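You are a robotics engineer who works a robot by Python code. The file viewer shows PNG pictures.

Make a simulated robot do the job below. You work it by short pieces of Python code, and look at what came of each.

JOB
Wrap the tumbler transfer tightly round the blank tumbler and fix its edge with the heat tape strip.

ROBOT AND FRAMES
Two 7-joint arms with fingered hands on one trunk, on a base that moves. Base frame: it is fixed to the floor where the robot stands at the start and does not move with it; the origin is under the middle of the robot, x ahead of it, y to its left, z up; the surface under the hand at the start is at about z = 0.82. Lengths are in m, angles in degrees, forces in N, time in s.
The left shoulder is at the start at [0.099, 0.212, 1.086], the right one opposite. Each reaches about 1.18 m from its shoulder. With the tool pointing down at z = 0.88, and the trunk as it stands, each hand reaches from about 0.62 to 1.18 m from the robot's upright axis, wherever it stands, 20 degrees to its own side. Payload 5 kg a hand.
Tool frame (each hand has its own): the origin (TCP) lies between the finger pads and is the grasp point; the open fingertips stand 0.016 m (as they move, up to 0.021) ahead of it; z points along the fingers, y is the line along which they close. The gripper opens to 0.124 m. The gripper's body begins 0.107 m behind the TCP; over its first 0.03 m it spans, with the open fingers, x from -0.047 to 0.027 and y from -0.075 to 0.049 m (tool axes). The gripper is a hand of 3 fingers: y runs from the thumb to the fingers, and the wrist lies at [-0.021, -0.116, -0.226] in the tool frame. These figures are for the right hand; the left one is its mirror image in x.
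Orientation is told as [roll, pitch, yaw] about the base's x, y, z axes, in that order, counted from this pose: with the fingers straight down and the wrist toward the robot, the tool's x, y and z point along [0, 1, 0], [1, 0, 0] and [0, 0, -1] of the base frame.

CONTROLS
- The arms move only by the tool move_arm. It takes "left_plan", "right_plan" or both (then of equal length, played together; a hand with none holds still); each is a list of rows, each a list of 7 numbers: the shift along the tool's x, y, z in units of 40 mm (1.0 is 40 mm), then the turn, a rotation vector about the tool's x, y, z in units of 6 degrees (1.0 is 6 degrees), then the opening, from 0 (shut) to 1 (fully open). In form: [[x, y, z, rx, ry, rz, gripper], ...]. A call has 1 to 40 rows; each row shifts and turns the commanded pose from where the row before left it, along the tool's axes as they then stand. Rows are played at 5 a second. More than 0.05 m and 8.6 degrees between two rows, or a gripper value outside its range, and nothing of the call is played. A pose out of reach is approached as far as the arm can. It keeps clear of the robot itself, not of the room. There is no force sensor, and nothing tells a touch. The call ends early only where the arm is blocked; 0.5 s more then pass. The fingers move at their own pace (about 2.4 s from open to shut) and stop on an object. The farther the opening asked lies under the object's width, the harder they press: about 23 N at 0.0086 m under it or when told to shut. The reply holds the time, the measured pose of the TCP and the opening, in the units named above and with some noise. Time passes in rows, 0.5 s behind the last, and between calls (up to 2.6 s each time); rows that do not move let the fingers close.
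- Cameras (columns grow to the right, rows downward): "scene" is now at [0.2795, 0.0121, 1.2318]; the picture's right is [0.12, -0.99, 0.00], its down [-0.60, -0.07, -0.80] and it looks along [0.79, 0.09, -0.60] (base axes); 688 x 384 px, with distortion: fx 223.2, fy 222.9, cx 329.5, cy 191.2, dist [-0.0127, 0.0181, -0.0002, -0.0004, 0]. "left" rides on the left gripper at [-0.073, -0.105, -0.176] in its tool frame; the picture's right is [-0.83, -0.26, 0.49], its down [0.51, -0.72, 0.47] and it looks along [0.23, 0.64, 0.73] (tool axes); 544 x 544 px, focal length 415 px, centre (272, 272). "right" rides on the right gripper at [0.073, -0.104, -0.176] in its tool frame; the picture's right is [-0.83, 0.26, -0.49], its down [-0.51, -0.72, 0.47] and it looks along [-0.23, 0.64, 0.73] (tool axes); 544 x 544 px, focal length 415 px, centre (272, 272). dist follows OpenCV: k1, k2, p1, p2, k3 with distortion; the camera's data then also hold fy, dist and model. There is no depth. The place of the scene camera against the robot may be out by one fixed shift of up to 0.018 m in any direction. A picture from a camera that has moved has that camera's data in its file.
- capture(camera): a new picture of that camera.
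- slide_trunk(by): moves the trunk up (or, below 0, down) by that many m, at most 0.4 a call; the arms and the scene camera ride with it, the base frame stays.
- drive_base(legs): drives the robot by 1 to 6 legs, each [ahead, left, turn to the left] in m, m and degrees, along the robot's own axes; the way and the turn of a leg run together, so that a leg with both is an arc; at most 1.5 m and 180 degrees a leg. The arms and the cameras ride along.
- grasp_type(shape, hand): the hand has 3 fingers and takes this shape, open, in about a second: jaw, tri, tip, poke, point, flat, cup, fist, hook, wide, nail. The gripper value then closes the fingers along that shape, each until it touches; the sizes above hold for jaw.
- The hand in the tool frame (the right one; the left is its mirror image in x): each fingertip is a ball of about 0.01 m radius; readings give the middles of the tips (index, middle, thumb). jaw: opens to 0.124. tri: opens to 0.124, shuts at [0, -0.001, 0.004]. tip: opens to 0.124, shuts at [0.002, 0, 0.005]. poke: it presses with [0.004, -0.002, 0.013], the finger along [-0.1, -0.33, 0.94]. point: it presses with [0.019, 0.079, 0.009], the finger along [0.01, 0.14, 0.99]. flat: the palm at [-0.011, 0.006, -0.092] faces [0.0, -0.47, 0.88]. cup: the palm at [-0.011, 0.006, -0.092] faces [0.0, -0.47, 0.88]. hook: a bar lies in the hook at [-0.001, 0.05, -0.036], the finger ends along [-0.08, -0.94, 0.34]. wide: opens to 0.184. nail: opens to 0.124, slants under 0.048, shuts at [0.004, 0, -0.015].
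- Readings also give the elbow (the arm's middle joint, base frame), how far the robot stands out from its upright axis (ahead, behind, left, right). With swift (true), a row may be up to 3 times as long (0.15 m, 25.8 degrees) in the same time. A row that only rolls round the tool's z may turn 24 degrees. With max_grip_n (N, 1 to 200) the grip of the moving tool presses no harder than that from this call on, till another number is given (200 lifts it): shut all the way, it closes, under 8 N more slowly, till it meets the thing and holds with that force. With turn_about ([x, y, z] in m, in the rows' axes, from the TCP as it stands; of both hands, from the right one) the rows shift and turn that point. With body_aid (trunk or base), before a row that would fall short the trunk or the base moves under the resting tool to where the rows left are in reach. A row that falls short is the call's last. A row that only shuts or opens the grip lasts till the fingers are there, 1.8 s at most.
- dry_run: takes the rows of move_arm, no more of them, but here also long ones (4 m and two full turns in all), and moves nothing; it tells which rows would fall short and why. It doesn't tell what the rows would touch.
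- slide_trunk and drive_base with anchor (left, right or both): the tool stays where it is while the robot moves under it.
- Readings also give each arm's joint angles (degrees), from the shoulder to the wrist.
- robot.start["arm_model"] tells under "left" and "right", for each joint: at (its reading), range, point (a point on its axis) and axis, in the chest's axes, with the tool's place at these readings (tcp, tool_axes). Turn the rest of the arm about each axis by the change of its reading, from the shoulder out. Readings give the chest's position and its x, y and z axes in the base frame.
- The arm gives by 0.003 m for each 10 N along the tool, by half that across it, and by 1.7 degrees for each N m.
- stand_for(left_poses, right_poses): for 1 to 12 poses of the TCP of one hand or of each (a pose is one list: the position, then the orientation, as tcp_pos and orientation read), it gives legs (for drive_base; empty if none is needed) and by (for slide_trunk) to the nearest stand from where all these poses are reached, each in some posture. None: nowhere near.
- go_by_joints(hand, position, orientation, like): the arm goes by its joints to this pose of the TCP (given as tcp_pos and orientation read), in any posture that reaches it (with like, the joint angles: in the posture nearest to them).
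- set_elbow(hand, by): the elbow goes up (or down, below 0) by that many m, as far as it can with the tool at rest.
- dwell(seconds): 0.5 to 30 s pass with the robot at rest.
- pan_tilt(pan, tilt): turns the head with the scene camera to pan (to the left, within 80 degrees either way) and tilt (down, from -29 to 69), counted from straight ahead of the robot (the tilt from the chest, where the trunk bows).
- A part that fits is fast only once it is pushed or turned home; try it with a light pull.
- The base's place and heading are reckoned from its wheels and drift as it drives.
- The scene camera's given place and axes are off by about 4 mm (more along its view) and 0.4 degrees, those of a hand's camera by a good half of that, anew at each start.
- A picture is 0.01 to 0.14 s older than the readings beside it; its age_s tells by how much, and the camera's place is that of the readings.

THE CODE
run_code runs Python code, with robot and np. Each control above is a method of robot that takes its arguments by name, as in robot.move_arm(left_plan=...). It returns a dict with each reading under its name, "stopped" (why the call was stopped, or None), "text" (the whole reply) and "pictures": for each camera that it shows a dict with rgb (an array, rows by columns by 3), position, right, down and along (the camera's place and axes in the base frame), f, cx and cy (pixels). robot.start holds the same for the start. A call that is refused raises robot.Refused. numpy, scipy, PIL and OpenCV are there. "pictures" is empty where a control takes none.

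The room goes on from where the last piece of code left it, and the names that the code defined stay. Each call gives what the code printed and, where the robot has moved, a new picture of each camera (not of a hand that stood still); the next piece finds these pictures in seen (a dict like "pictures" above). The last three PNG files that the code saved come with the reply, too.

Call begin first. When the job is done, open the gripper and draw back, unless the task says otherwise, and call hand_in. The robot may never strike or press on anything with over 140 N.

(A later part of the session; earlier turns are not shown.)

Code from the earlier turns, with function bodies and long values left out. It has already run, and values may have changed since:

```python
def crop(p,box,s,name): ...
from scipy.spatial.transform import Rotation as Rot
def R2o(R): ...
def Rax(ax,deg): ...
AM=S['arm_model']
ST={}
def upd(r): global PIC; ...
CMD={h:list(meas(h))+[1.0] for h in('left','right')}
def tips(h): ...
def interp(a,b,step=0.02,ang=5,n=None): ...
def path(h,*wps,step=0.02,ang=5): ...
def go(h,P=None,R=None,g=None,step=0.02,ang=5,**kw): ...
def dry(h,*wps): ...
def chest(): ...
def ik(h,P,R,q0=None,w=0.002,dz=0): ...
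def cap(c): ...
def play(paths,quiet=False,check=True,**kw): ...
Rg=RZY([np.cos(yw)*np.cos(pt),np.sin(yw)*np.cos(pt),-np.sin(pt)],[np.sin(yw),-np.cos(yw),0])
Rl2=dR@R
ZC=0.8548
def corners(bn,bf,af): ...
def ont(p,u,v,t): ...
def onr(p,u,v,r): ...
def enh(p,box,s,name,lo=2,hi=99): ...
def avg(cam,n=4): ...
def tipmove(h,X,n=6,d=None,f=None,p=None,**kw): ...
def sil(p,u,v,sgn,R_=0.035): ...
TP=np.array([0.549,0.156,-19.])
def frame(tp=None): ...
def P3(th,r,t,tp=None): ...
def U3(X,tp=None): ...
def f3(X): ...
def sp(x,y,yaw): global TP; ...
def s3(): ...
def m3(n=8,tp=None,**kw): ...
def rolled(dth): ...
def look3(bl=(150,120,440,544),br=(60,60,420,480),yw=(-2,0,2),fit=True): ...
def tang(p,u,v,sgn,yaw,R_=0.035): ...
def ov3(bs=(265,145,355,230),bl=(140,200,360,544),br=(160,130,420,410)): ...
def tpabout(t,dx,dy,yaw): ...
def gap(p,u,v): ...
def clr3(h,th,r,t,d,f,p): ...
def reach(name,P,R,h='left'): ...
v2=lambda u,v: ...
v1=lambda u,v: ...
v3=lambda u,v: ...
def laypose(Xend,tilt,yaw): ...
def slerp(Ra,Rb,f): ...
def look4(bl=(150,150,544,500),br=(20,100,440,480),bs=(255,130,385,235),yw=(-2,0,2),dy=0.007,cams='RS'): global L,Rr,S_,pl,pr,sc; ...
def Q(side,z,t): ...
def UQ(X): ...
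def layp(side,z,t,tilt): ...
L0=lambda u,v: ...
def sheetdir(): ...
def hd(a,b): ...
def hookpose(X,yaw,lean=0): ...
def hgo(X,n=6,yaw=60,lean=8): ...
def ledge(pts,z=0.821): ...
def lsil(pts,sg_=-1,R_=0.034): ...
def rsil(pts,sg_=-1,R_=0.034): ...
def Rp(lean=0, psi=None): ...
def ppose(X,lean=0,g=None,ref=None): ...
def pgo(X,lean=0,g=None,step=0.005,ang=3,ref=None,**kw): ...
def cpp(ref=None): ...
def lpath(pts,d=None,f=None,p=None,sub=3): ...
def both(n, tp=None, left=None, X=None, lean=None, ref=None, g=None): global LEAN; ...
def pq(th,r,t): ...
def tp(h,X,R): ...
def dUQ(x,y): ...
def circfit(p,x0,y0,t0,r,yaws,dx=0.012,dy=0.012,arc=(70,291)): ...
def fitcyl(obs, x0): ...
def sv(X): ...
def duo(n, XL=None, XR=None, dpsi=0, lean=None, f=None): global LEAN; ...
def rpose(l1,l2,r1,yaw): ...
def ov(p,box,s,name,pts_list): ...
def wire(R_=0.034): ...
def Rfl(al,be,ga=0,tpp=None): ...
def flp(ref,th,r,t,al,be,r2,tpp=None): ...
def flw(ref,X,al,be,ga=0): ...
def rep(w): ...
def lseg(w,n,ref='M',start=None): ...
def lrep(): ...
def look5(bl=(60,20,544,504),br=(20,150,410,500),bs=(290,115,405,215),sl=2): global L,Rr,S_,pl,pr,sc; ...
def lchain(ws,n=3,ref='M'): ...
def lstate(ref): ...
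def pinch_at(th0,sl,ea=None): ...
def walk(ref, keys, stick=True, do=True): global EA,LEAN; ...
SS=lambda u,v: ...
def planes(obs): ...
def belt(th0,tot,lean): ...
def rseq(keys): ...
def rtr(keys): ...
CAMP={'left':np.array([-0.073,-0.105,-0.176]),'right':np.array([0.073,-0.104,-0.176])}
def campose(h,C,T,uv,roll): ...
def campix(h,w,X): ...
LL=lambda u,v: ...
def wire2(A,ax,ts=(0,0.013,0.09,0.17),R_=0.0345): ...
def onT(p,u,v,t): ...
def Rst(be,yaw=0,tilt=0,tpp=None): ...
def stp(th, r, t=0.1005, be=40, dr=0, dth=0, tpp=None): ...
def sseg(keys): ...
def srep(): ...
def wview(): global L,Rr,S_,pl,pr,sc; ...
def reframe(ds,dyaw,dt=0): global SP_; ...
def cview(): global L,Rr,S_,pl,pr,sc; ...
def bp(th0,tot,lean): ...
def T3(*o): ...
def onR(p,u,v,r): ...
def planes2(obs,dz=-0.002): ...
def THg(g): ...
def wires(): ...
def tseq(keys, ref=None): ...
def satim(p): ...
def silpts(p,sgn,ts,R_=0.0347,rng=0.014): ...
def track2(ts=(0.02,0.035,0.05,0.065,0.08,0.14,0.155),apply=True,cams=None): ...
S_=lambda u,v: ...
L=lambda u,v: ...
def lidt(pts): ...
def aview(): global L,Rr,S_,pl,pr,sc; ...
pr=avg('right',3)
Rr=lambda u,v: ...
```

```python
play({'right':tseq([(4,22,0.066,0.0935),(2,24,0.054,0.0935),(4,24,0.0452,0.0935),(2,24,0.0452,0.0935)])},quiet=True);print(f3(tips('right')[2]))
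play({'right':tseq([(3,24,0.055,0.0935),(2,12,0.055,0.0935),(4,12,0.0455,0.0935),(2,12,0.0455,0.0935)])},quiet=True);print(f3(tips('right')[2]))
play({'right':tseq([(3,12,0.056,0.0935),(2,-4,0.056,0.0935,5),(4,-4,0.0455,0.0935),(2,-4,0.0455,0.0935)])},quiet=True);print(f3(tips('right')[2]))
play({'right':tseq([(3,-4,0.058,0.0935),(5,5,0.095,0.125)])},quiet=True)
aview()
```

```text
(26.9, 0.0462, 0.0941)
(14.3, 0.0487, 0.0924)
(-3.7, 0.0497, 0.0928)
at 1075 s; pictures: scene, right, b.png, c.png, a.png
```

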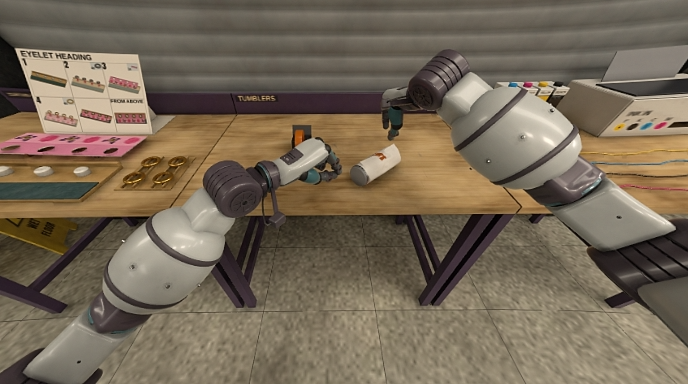

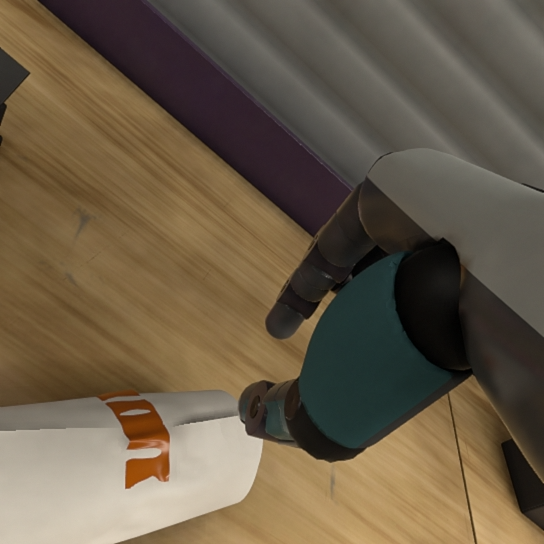

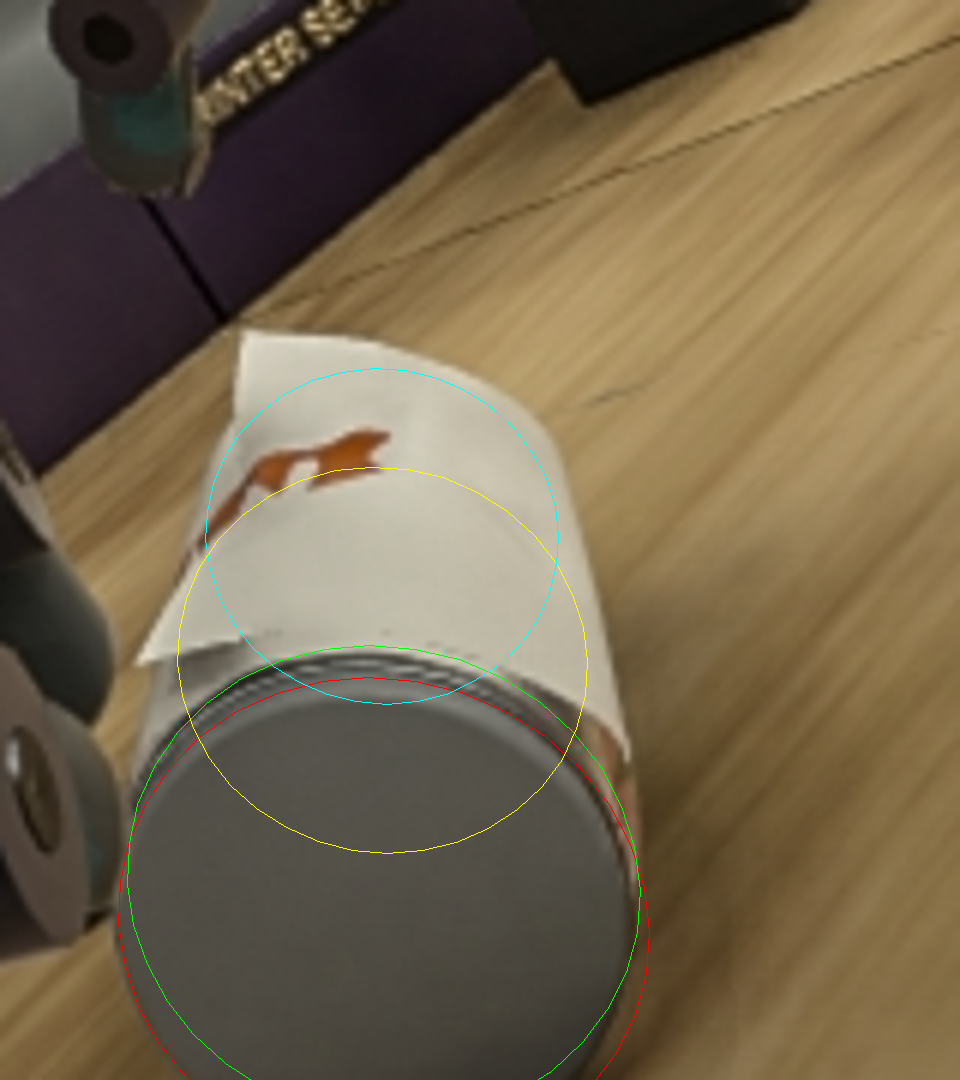

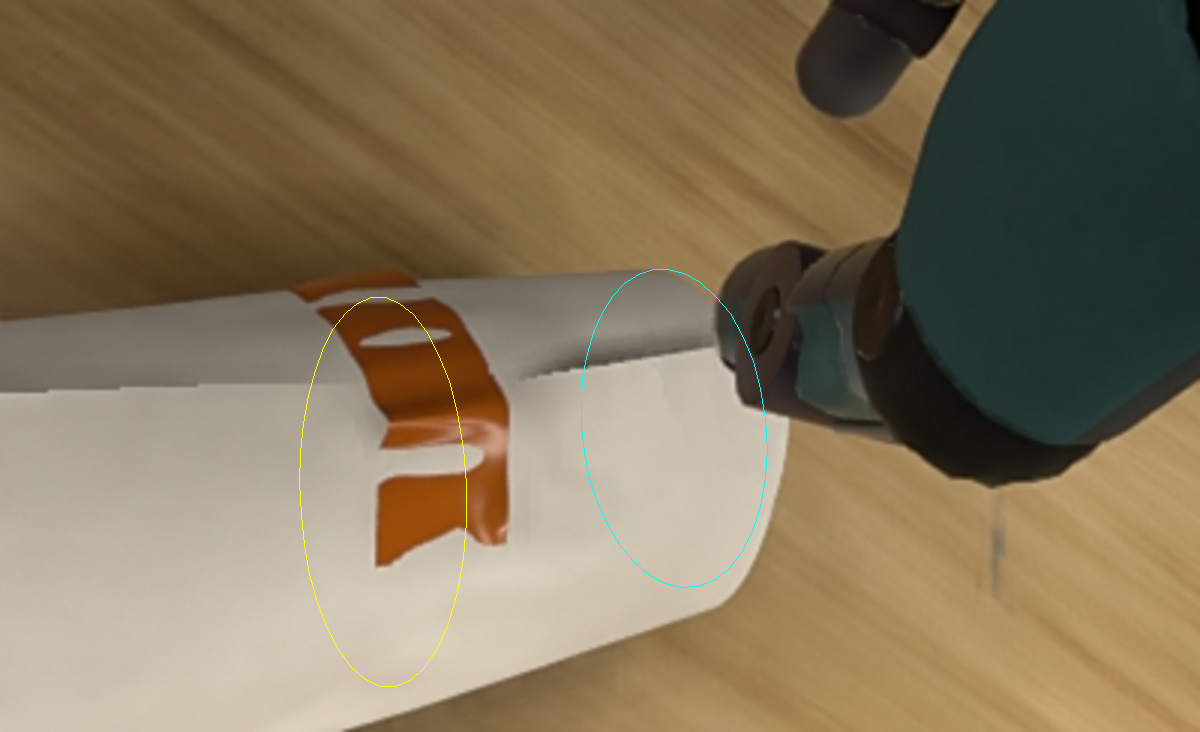

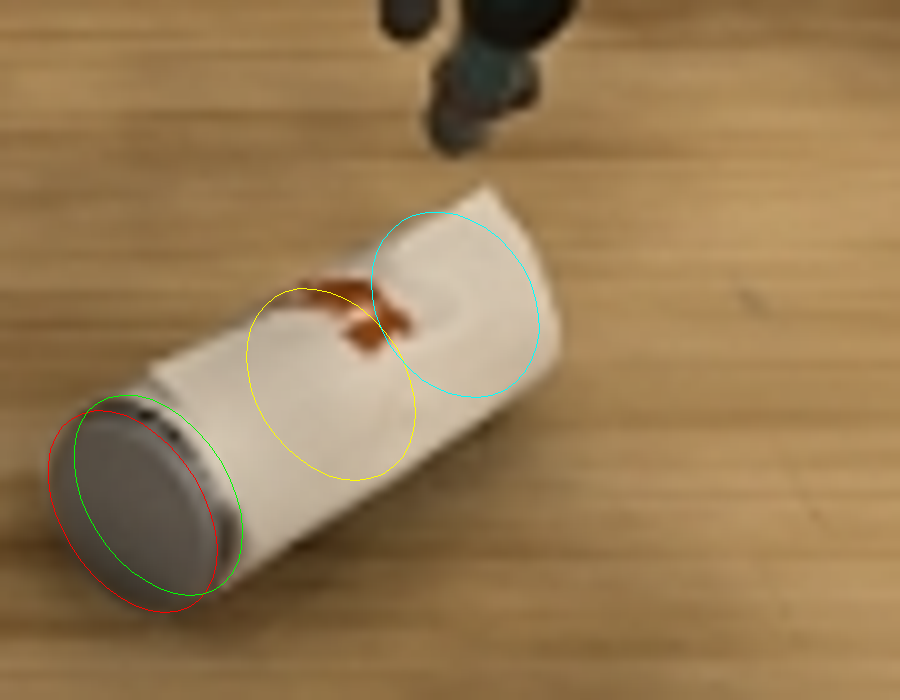

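```python
np.set_printoptions(suppress=True,precision=4)
for n in ('Rg','Pg','Rl2','Pl2','TUM0'):
    v=globals().get(n);print(n,v if v is None else np.round(v,3))
print(R2o(Rg),R2o(Rl2));print(TP,ST['right_joint angles'],chest()[0]);print(np.array(AM['right']['range']))
p=cap('scene');crop(p,(250,60,600,230),3,'a.png')
```

```text
Rg [[ 0.148  0.819  0.554]
 [ 0.212 -0.574  0.791]
 [ 0.966  0.    -0.259]]
Pg [ 0.723 -0.113  0.909]
Rl2 [[-0.955 -0.023  0.295]
 [-0.023  1.     0.005]
 [-0.295 -0.002 -0.956]]
Pl2 [0.624 0.122 0.856]
TUM0 [ 0.725 -0.111]
[ 75.  -0. -35.] [-17.1445   0.1185  91.3424]
[  0.6894  -0.0042 -47.3248] [93.1, 39.8, -47.2, 102.0, 35.0, -75.3, 35.4] [-0.0299  0.0948  1.1548]
[[ -66.  170.]
 [ -23.  147.]
 [-147.  147.]
 [   2.  144.]
 [-164.  164.]
 [-115.  115.]
 [-172.  172.]]
at 1075 s; pictures: a.png
```

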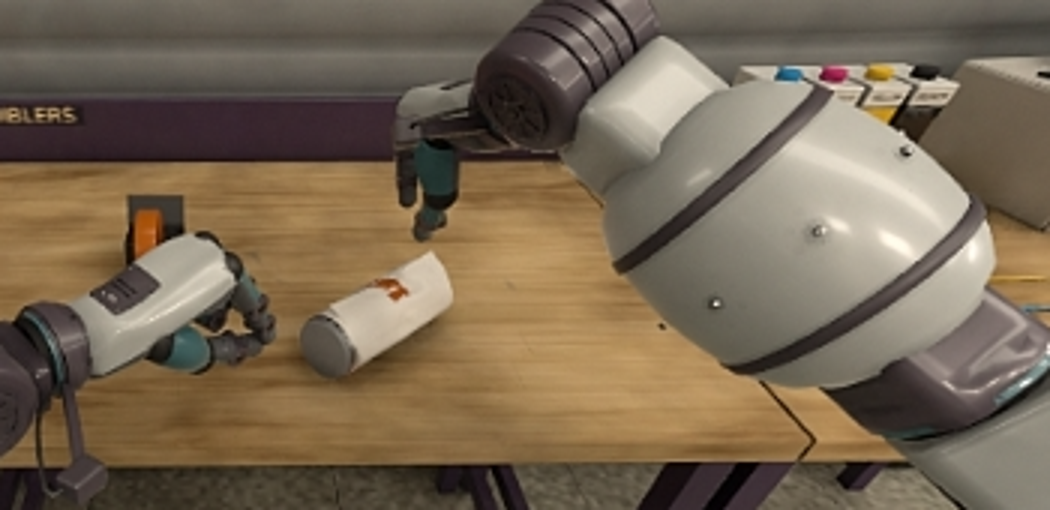

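```python
def Rgl(pitch=15):
    c_,a_,s_=frame();p=np.radians(pitch);z=a_*np.sin(p)-np.cos(p)*np.array([0,0,1.]);y=-s_;return np.stack([np.cross(y,z),y,z],1)
def Rup(head,pitch=15):
    h=np.array([np.cos(np.radians(head)),np.sin(np.radians(head)),0]);p=np.radians(pitch);z=h*np.cos(p)-np.sin(p)*np.array([0,0,1.]);y=np.array([h[1],-h[0],0]);return np.stack([np.cross(y,z),y,z],1)
print(Rup(55).round(3))
for pitch in (15,22):
  RL=Rgl(pitch);PL=Q(0,0.857,0.083);q=ik('right',PL,RL);print('lying',q[:3],q[3][3:].round(3).tolist())
  for head in (35,45,55,65):
    RU=Rup(head,pitch);PU=np.array([0.725,-0.111,0.909]);q0=q[0];out=[]
    for p in interp([PL+[0,0,0.1],RL,0],[PU+[0,0,0.05],RU,0],0.05,15)+[[PU,RU,0]]:
        r=ik('right',p[0],p[1],q0);q0=r[0];out.append(r[1])
    print(pitch,head,round(np.degrees(Rot.from_matrix(RU@RL.T).magnitude())),q0,max(out),r[3][3:].round(3).tolist(),(PU+RU@CAMP['right']).round(3))
go('left',CMD['left'][0]-0.05*frame()[1]+[0,0.02,0.03],quiet=True)
```

```text
[[ 0.148  0.819  0.554]
 [ 0.212 -0.574  0.791]
 [ 0.966  0.    -0.259]]
lying (array([ 92.,  40., -54.,  99.,  53., -71.,  -0.]), np.float64(0.0), np.float64(0.0)) [[0.322, -0.406, 0.963], [0.44, -0.327, 0.992], [0.635, -0.116, 1.08], [0.667, -0.102, 1.038]]
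15 35 125 [ 46.  13.  -6. 119.  -3. -53.  98.] 0.0 [[0.119, -0.224, 0.696], [0.249, -0.203, 0.758], [0.476, -0.144, 0.947], [0.529, -0.147, 0.935]] [ 0.542 -0.112  1.025]
15 45 119 [ 46.  19.  -5. 117.  14. -49.  90.] 0.0 [[0.12, -0.274, 0.711], [0.252, -0.253, 0.769], [0.485, -0.187, 0.947], [0.539, -0.18, 0.935]] [ 0.545 -0.144  1.025]
15 55 113 [ 48.  27.  -7. 114.  31. -44.  82.] 0.0 [[0.125, -0.331, 0.738], [0.26, -0.307, 0.787], [0.502, -0.228, 0.947], [0.553, -0.212, 0.935]] [ 0.553 -0.175  1.025]
15 65 108 [ 51.  34. -10. 109.  51. -39.  71.] 0.0 [[0.135, -0.384, 0.775], [0.273, -0.358, 0.813], [0.526, -0.264, 0.947], [0.574, -0.24, 0.935]] [ 0.567 -0.204  1.025]
lying (array([ 93.,  41., -57., 102.,  46., -70.,   2.]), np.float64(0.0), np.float64(0.0)) [[0.322, -0.41, 0.969], [0.436, -0.322, 0.995], [0.617, -0.096, 1.074], [0.652, -0.086, 1.033]]
22 35 125 [ 50.  22. -13. 120.  -2. -63. 103.] 0.0 [[0.145, -0.288, 0.725], [0.269, -0.247, 0.788], [0.481, -0.141, 0.974], [0.533, -0.144, 0.957]] [ 0.554 -0.104  1.043]
22 45 119 [ 50.  26. -11. 118.  13. -56.  95.] 0.0 [[0.14, -0.322, 0.739], [0.269, -0.285, 0.798], [0.49, -0.183, 0.974], [0.542, -0.177, 0.957]] [ 0.555 -0.134  1.043]
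22 55 113 [ 51.  32. -11. 115.  29. -50.  87.] 0.0 [[0.142, -0.367, 0.766], [0.274, -0.331, 0.817], [0.506, -0.222, 0.974], [0.556, -0.208, 0.957]] [ 0.562 -0.163  1.043]
22 65 108 [ 54.  39. -15. 110.  47. -43.  76.] 0.0 [[0.149, -0.414, 0.805], [0.285, -0.377, 0.844], [0.528, -0.259, 0.974], [0.575, -0.236, 0.957]] [ 0.573 -0.19   1.043]
at 1076 s; pictures: scene, left
```

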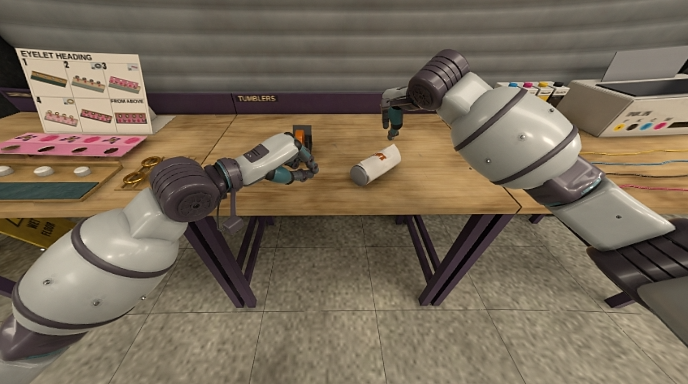

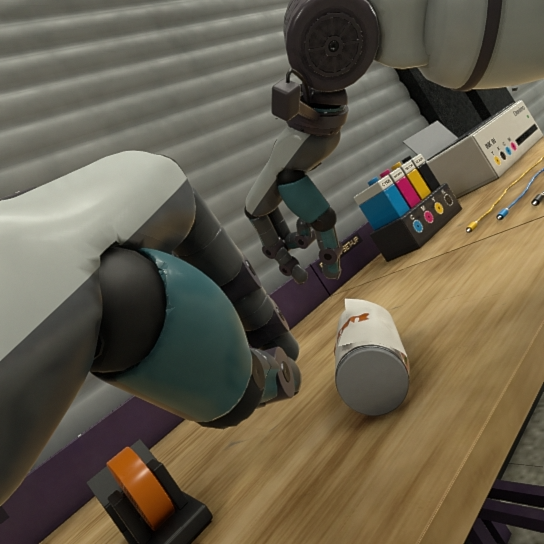

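```python
go('right',CMD['right'][0]+[0,0,0.03],quiet=True)
upd(robot.grasp_type(shape='jaw',hand='right'));CMD['right'][2]=1.0
RL=Rgl(15);PL=Q(0,0.857,0.083)
go('right',PL-0.085*RL[:,2],RL,0.85,quiet=True,step=0.015,ang=4)
pl=avg('left',2);pr=avg('right',2);sc=avg('scene',2)
ov(pr,(0,250,420,544),2.8,'c.png',wires());crop(pl,(300,270,440,430),7,'b.png');print([sv(x).round(4) for x in tips('right')]);track2(ts=(0.02,0.035,0.05,0.065,0.12,0.14),apply=False,cams=((pr,-1,0.0347),(pr,1,0.0355)))
```

```text
[array([-0.065 ,  0.9311,  0.0567]), array([-0.0629,  0.9375,  0.0792]), array([0.0649, 0.9352, 0.0634])]
side at lid, base (mm) [ 1.7 -4.1] [ 2.2  2.   1.7  1.5 -0.3  1.2  2.1  3. ]
at 1081 s; pictures: scene, right, c.png, b.png
```

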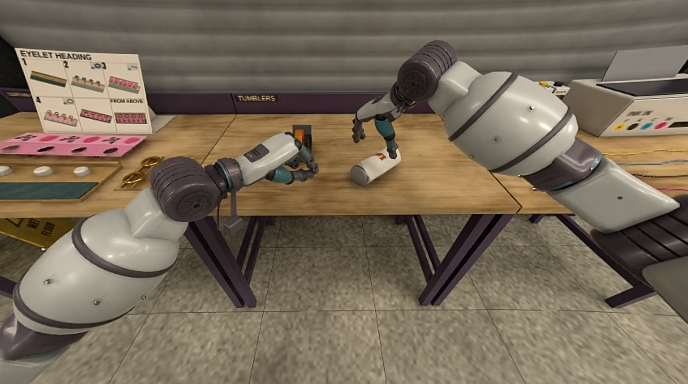

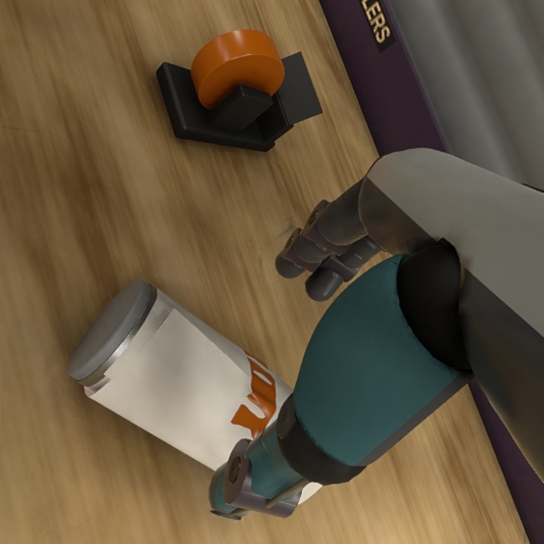

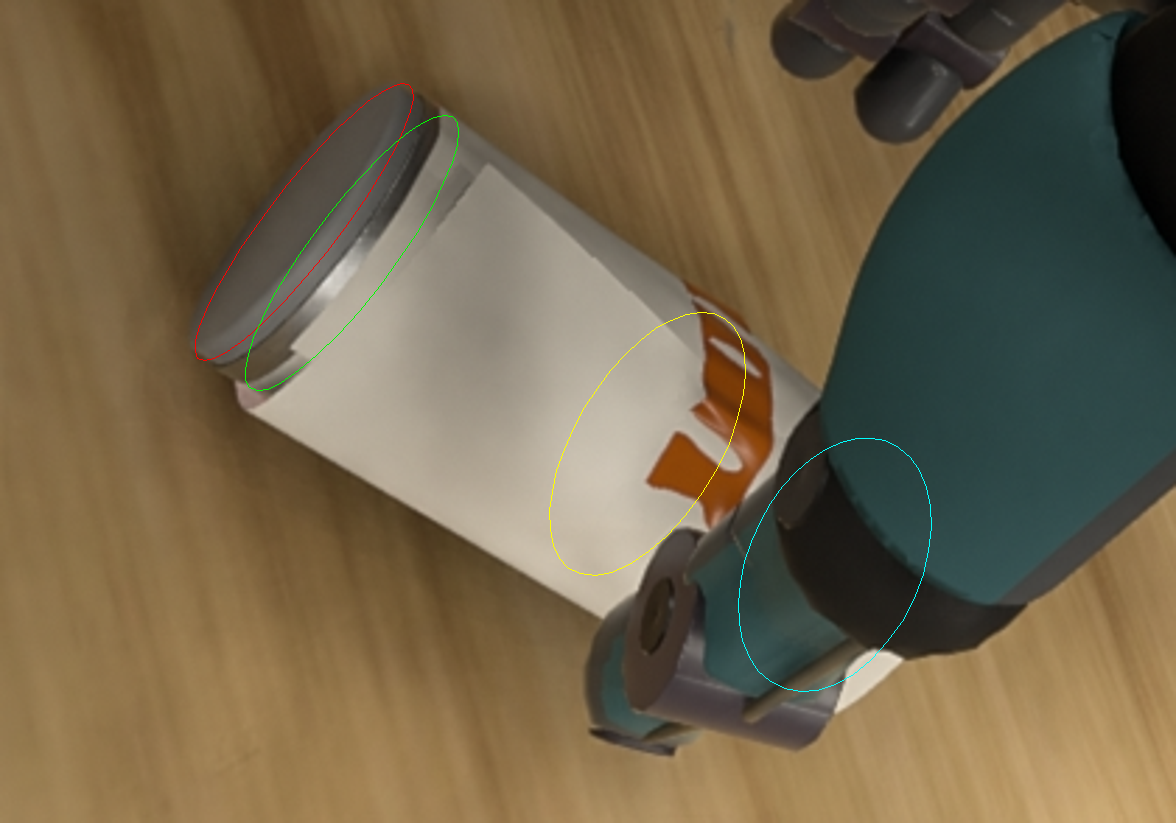

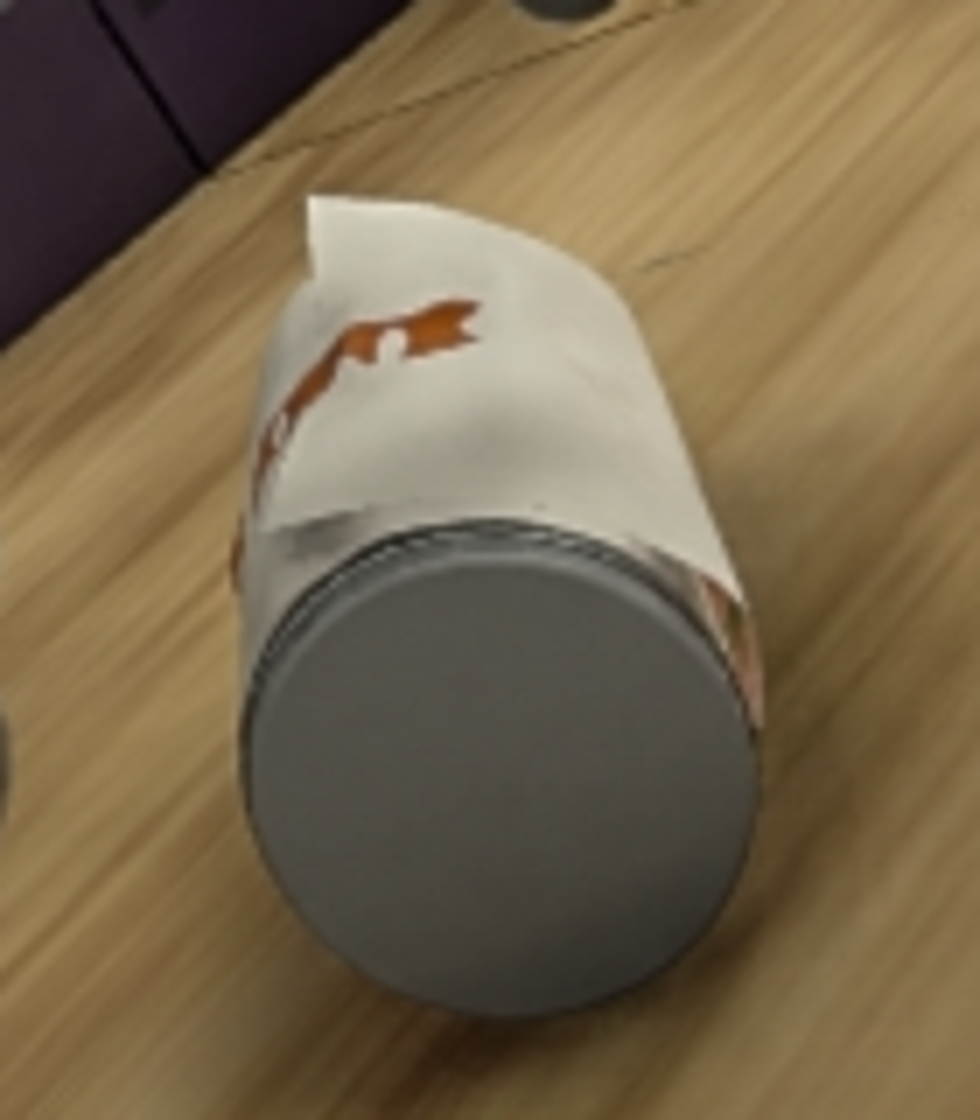

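```python
PL=Q(-0.0015,0.857,0.083)
go('right',PL,RL,0.85,quiet=True,step=0.012)
print([sv(x).round(4) for x in tips('right')])
play({'right':[[PL,RL,g] for g in (0.8,0.75,0.7,0.66,0.62)]},quiet=True,max_grip_n=14)
play({'right':[[PL,RL,0.0]]*3},quiet=True,max_grip_n=14)
print(ST['right_finger_gap'],[sv(x).round(4) for x in tips('right')])
pl=avg('left',2);pr=avg('right',2);crop(pr,(0,150,420,544),2.6,'c.png');crop(pl,(280,230,470,440),5,'b.png')
```

```text
[array([-0.0618,  0.8477,  0.0783]), array([-0.0618,  0.8538,  0.1022]), array([0.0626, 0.8516, 0.0854])]
0.0647 [array([-0.0397,  0.8471,  0.0786]), array([-0.04  ,  0.8541,  0.102 ]), array([0.0477, 0.851 , 0.0856])]
at 1087 s; pictures: scene, right, c.png, b.png
```

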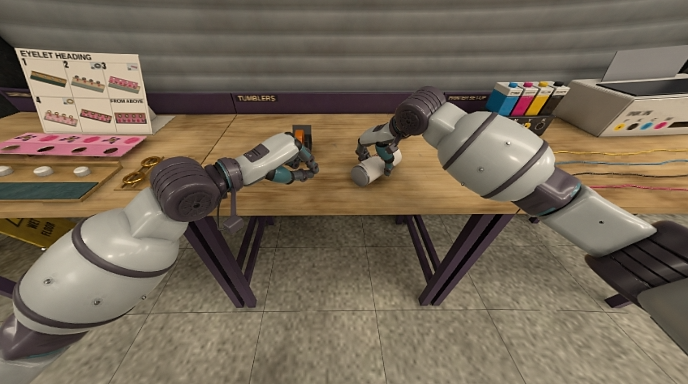

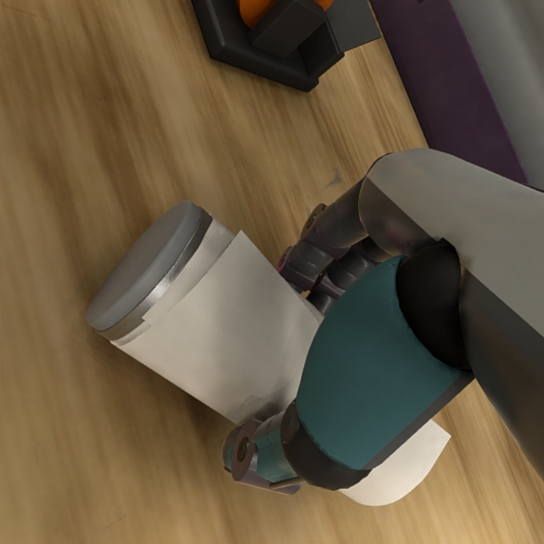

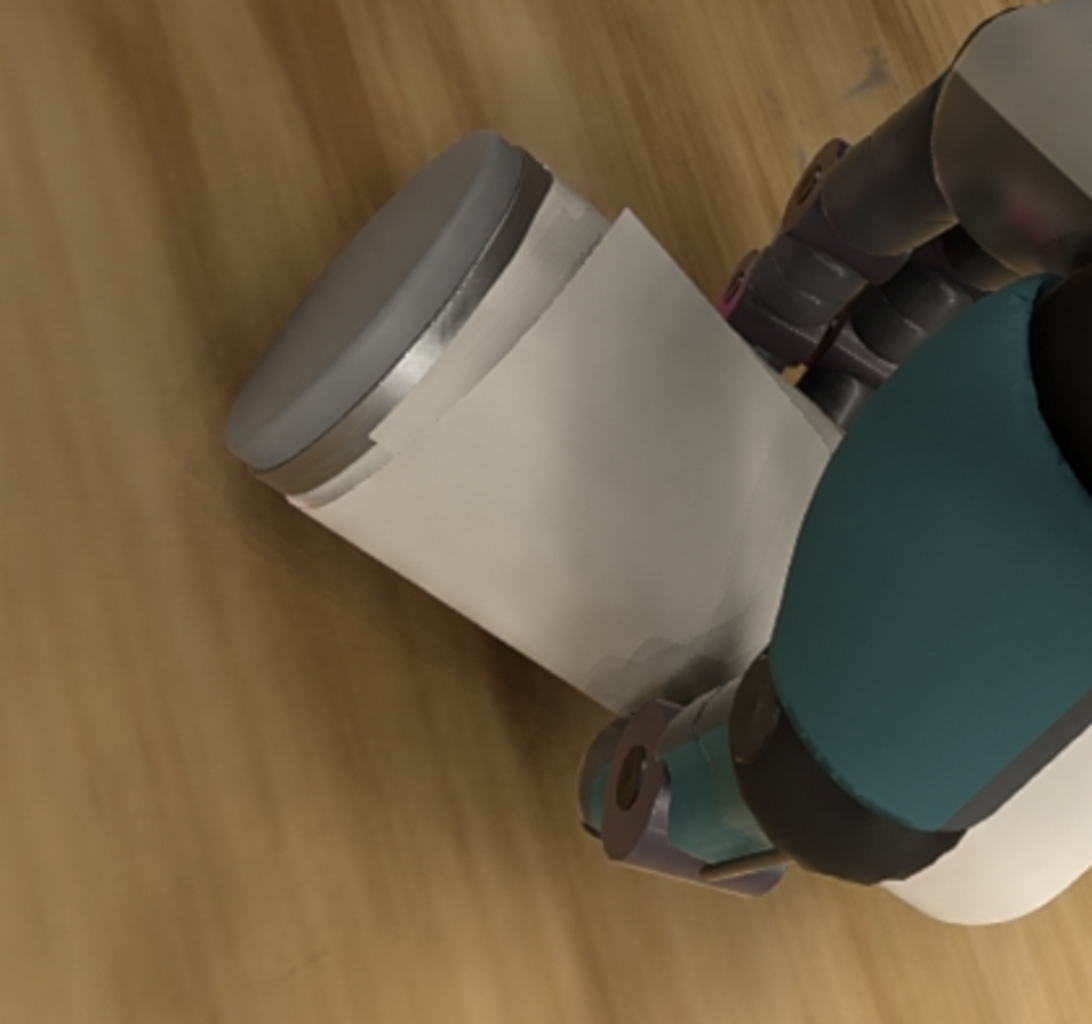

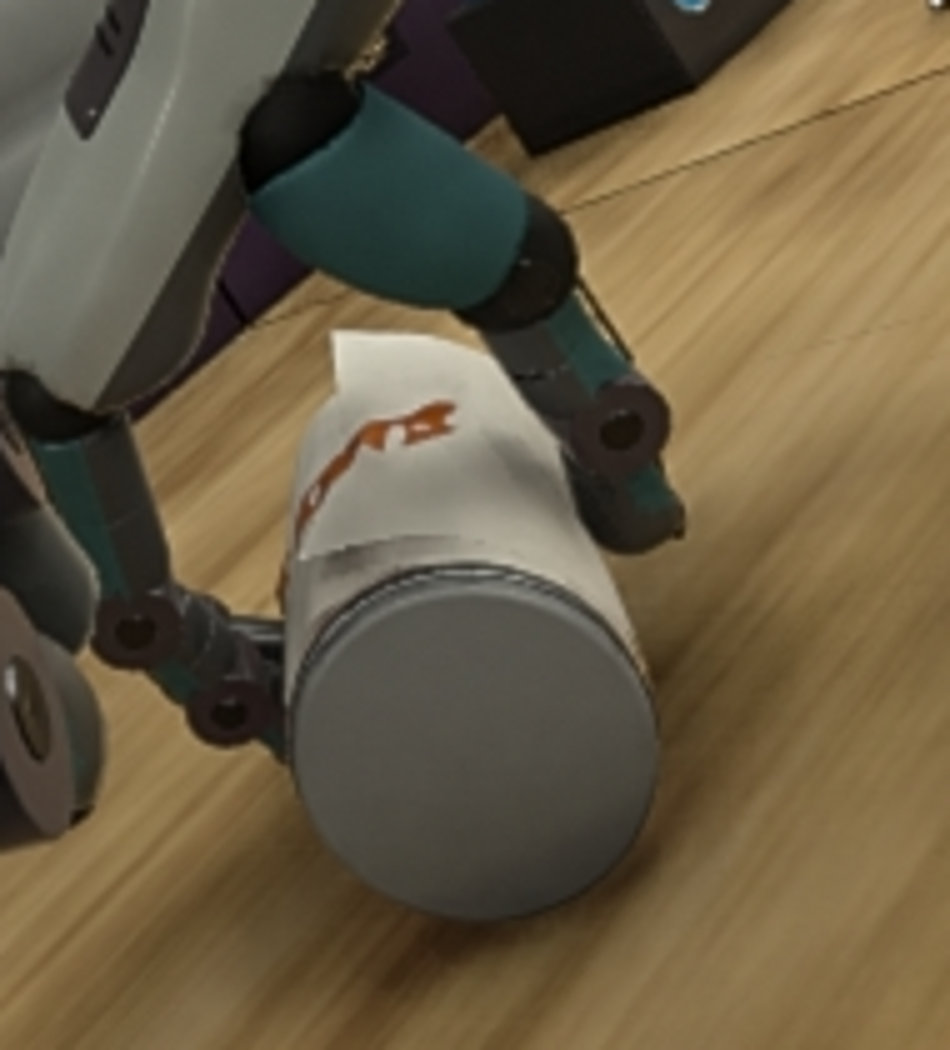

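```python
prG=pr
go('right',PL+[0,0,0.09],RL,0.0,quiet=True,step=0.012)
print(ST['right_finger_gap'],np.array(ST['right_fingertips']))
pr=avg('right',2);crop(np.hstack([prG['rgb'][170:520,60:470],pr['rgb'][170:520,60:470]]),(0,0,820,350),1.6,'c.png')
```

```text
0.063 [[ 0.0082  0.0392  0.0041]
 [-0.0165  0.0402  0.0046]
 [ 0.0011 -0.0468  0.0041]]
at 1089 s; pictures: scene, right, c.png
```

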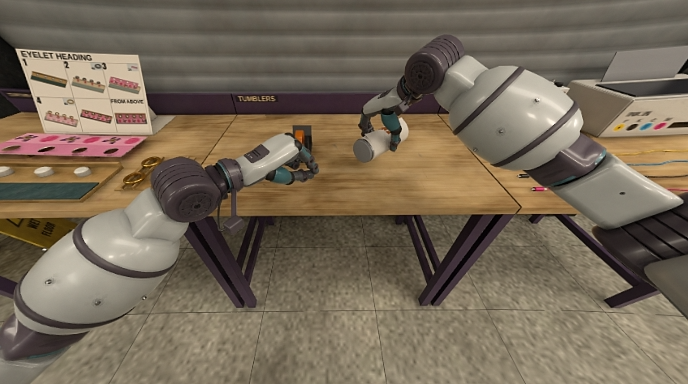

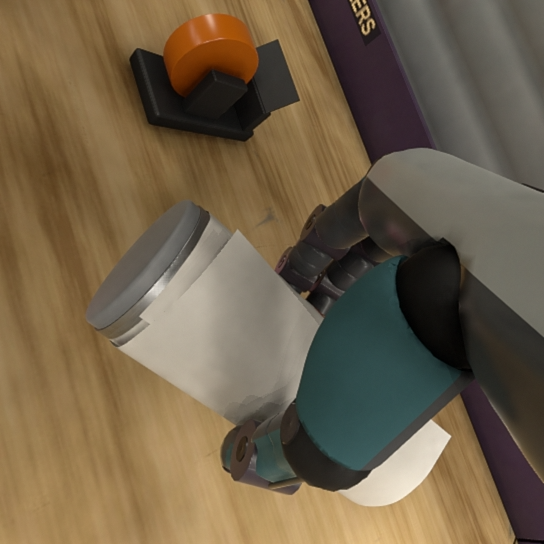

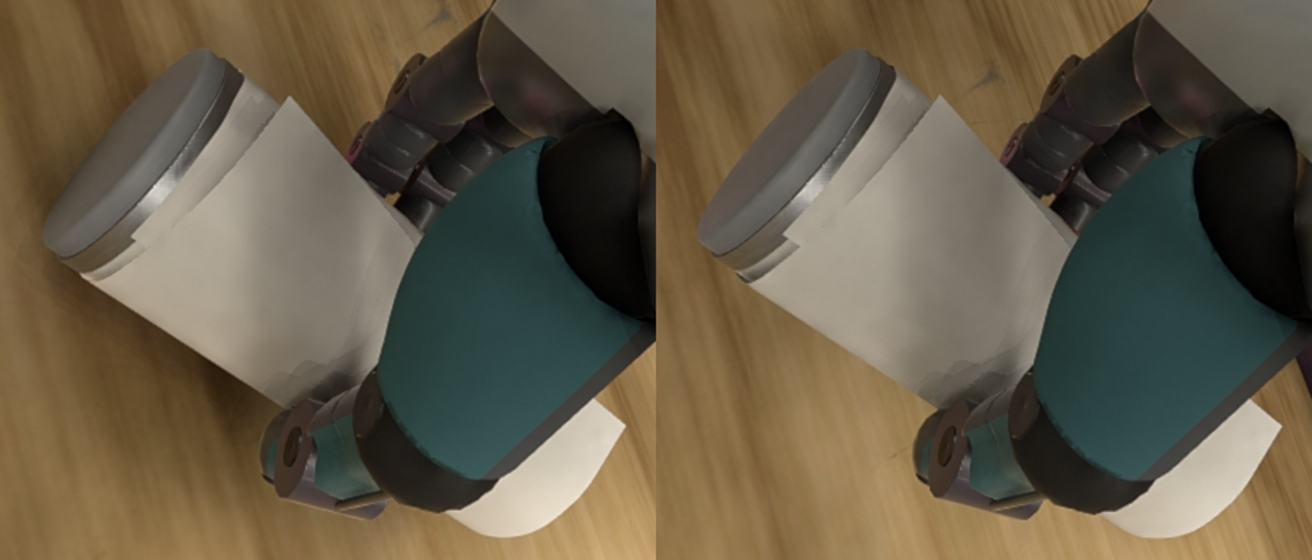

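```python
RU=Rup(55,15);PU=np.array([0.725,-0.111,0.909])
# where the tumbler's axis lies in the tool frame (from the fingertips and the lying pose)
c_,a_,s_=frame();ft=np.array(ST['right_fingertips']);AXT=RL.T@(-a_);CT=RL.T@(Q(0,ZC,0.083)-PL);CT[1]=(ft[2][1]+(ft[0][1]+ft[1][1])/2)/2;print(AXT,CT,RU@AXT)
PU=np.array([0.725,-0.111,0.82+0.087])-RU@CT;print(PU)
P_=path('right',[CMD['right'][0]+[0,0,0.03],RL,0.0],[PU+[0,0,0.12],RU,0.0],step=0.015,ang=4.5);print(len(P_))
play({'right':P_},quiet=True)
print(ST['right_finger_gap'],ST['right_joint angles'])
pr=avg('right',2);pl=avg('left',2);crop(np.hstack([prG['rgb'][170:520,60:470],pr['rgb'][170:520,60:470]]),(0,0,820,350),1.6,'c.png');crop(pl,(200,100,460,400),4,'b.png')
```

```text
[ 0.9659 -0.     -0.2588] [ 0.0006 -0.0036  0.0021] [-0.  0.  1.]
[ 0.7266 -0.1148  0.907 ]
28
0.063 [58.9, 35.0, -10.3, 118.1, 32.7, -53.6, 94.1]
at 1095 s; pictures: scene, right, c.png, b.png
```

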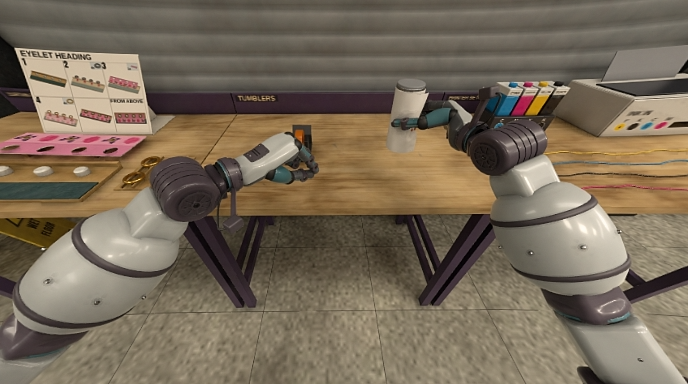

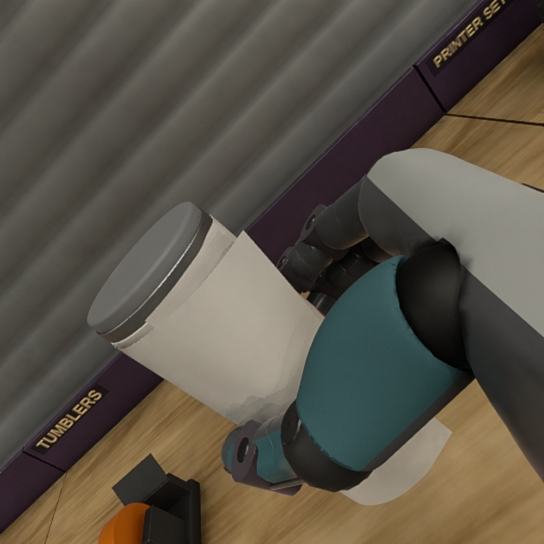

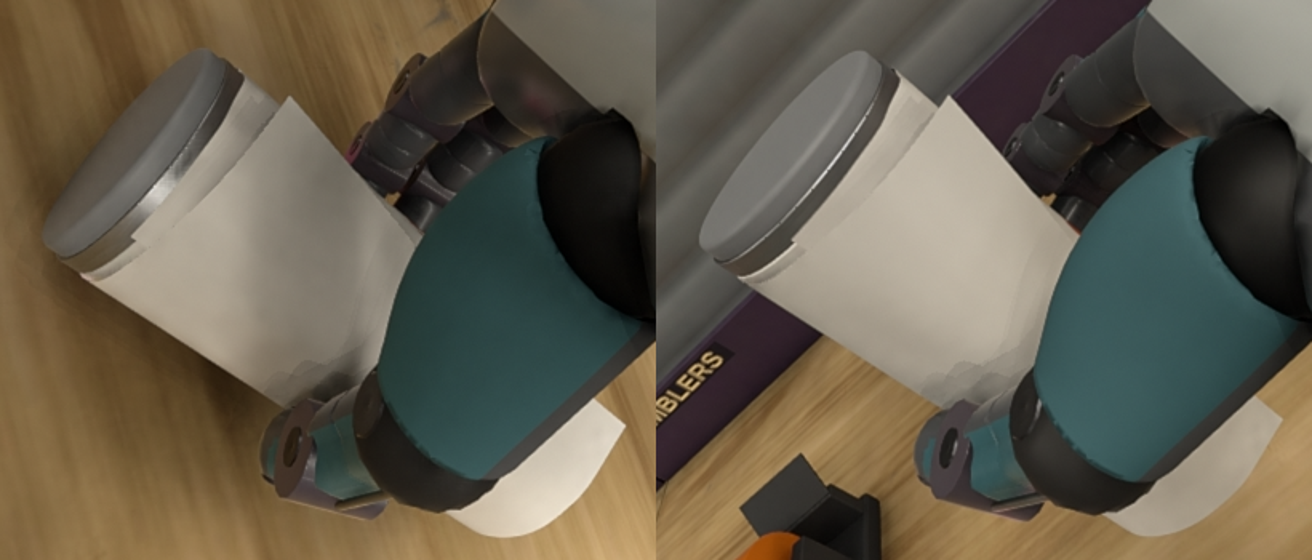

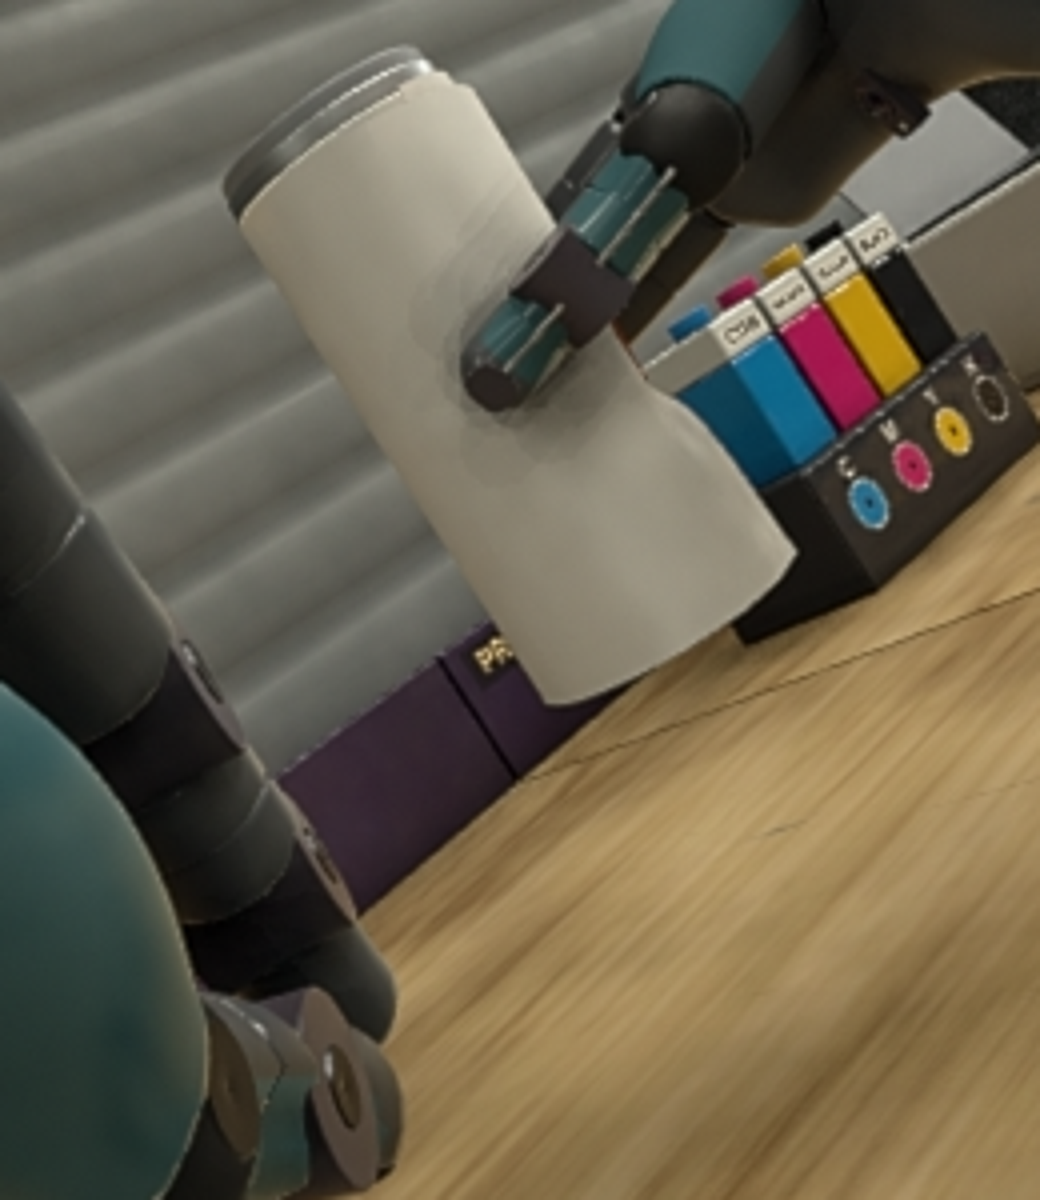

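```python
hd_=np.array([np.cos(np.radians(55)),np.sin(np.radians(55)),0])
for sg in (1,-1):
    Rt=Rax(hd_,sg*58)@RU;print(sg,(Rt@-AXT).round(2))
sg=1 if (Rax(hd_,58)@RU@-AXT)[0]<0 else -1
Rt=Rax(hd_,sg*58)@RU;print(ik('right',PU+[0,0,0.12],Rt)[:3],(PU+[0,0,0.12]+Rt@CAMP['right']).round(3),(CMD['left'][0]+CMD['left'][1]@CAMP['left']).round(3),CMD['left'][0])
dry('right',[PU+[0,0,0.12],Rt,0.0])
```

```text
1 [-0.69  0.49 -0.53]
-1 [ 0.69 -0.49 -0.53]
(array([ 72.,  32.,  -7., 106.,  64., -87., 123.]), np.float64(0.0), np.float64(0.0)) [ 0.675 -0.263  1.177] [0.388 0.227 1.007] [0.5768 0.1296 0.96  ]
every row is in reach
right fingertips at the last pose, as now bent (base frame): [[0.695, -0.034, 0.997], [0.679, -0.023, 0.984], [0.661, 0.005, 1.066]]
at 1096 s; pictures: scene
```

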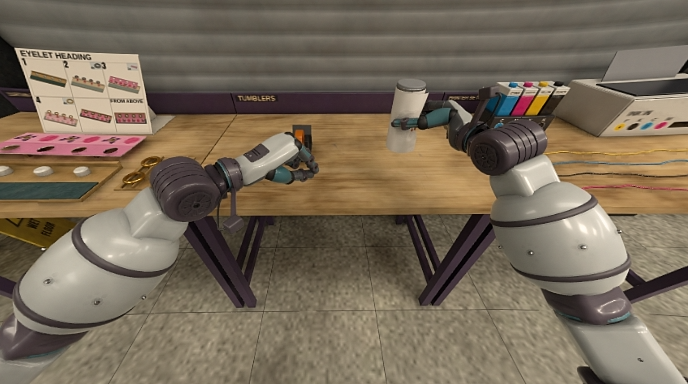

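```python
go('right',PU+[0,0,0.12],Rt,0.0,quiet=True,ang=4.5)
pl=avg('left',4);crop(pl,(220,130,440,350),5,'b.png');pr=avg('right',2);crop(np.hstack([prG['rgb'][170:520,60:470],pr['rgb'][170:520,60:470]]),(0,0,820,350),1.4,'c.png')
```

```text
at 1100 s; pictures: scene, right, b.png, c.png
```

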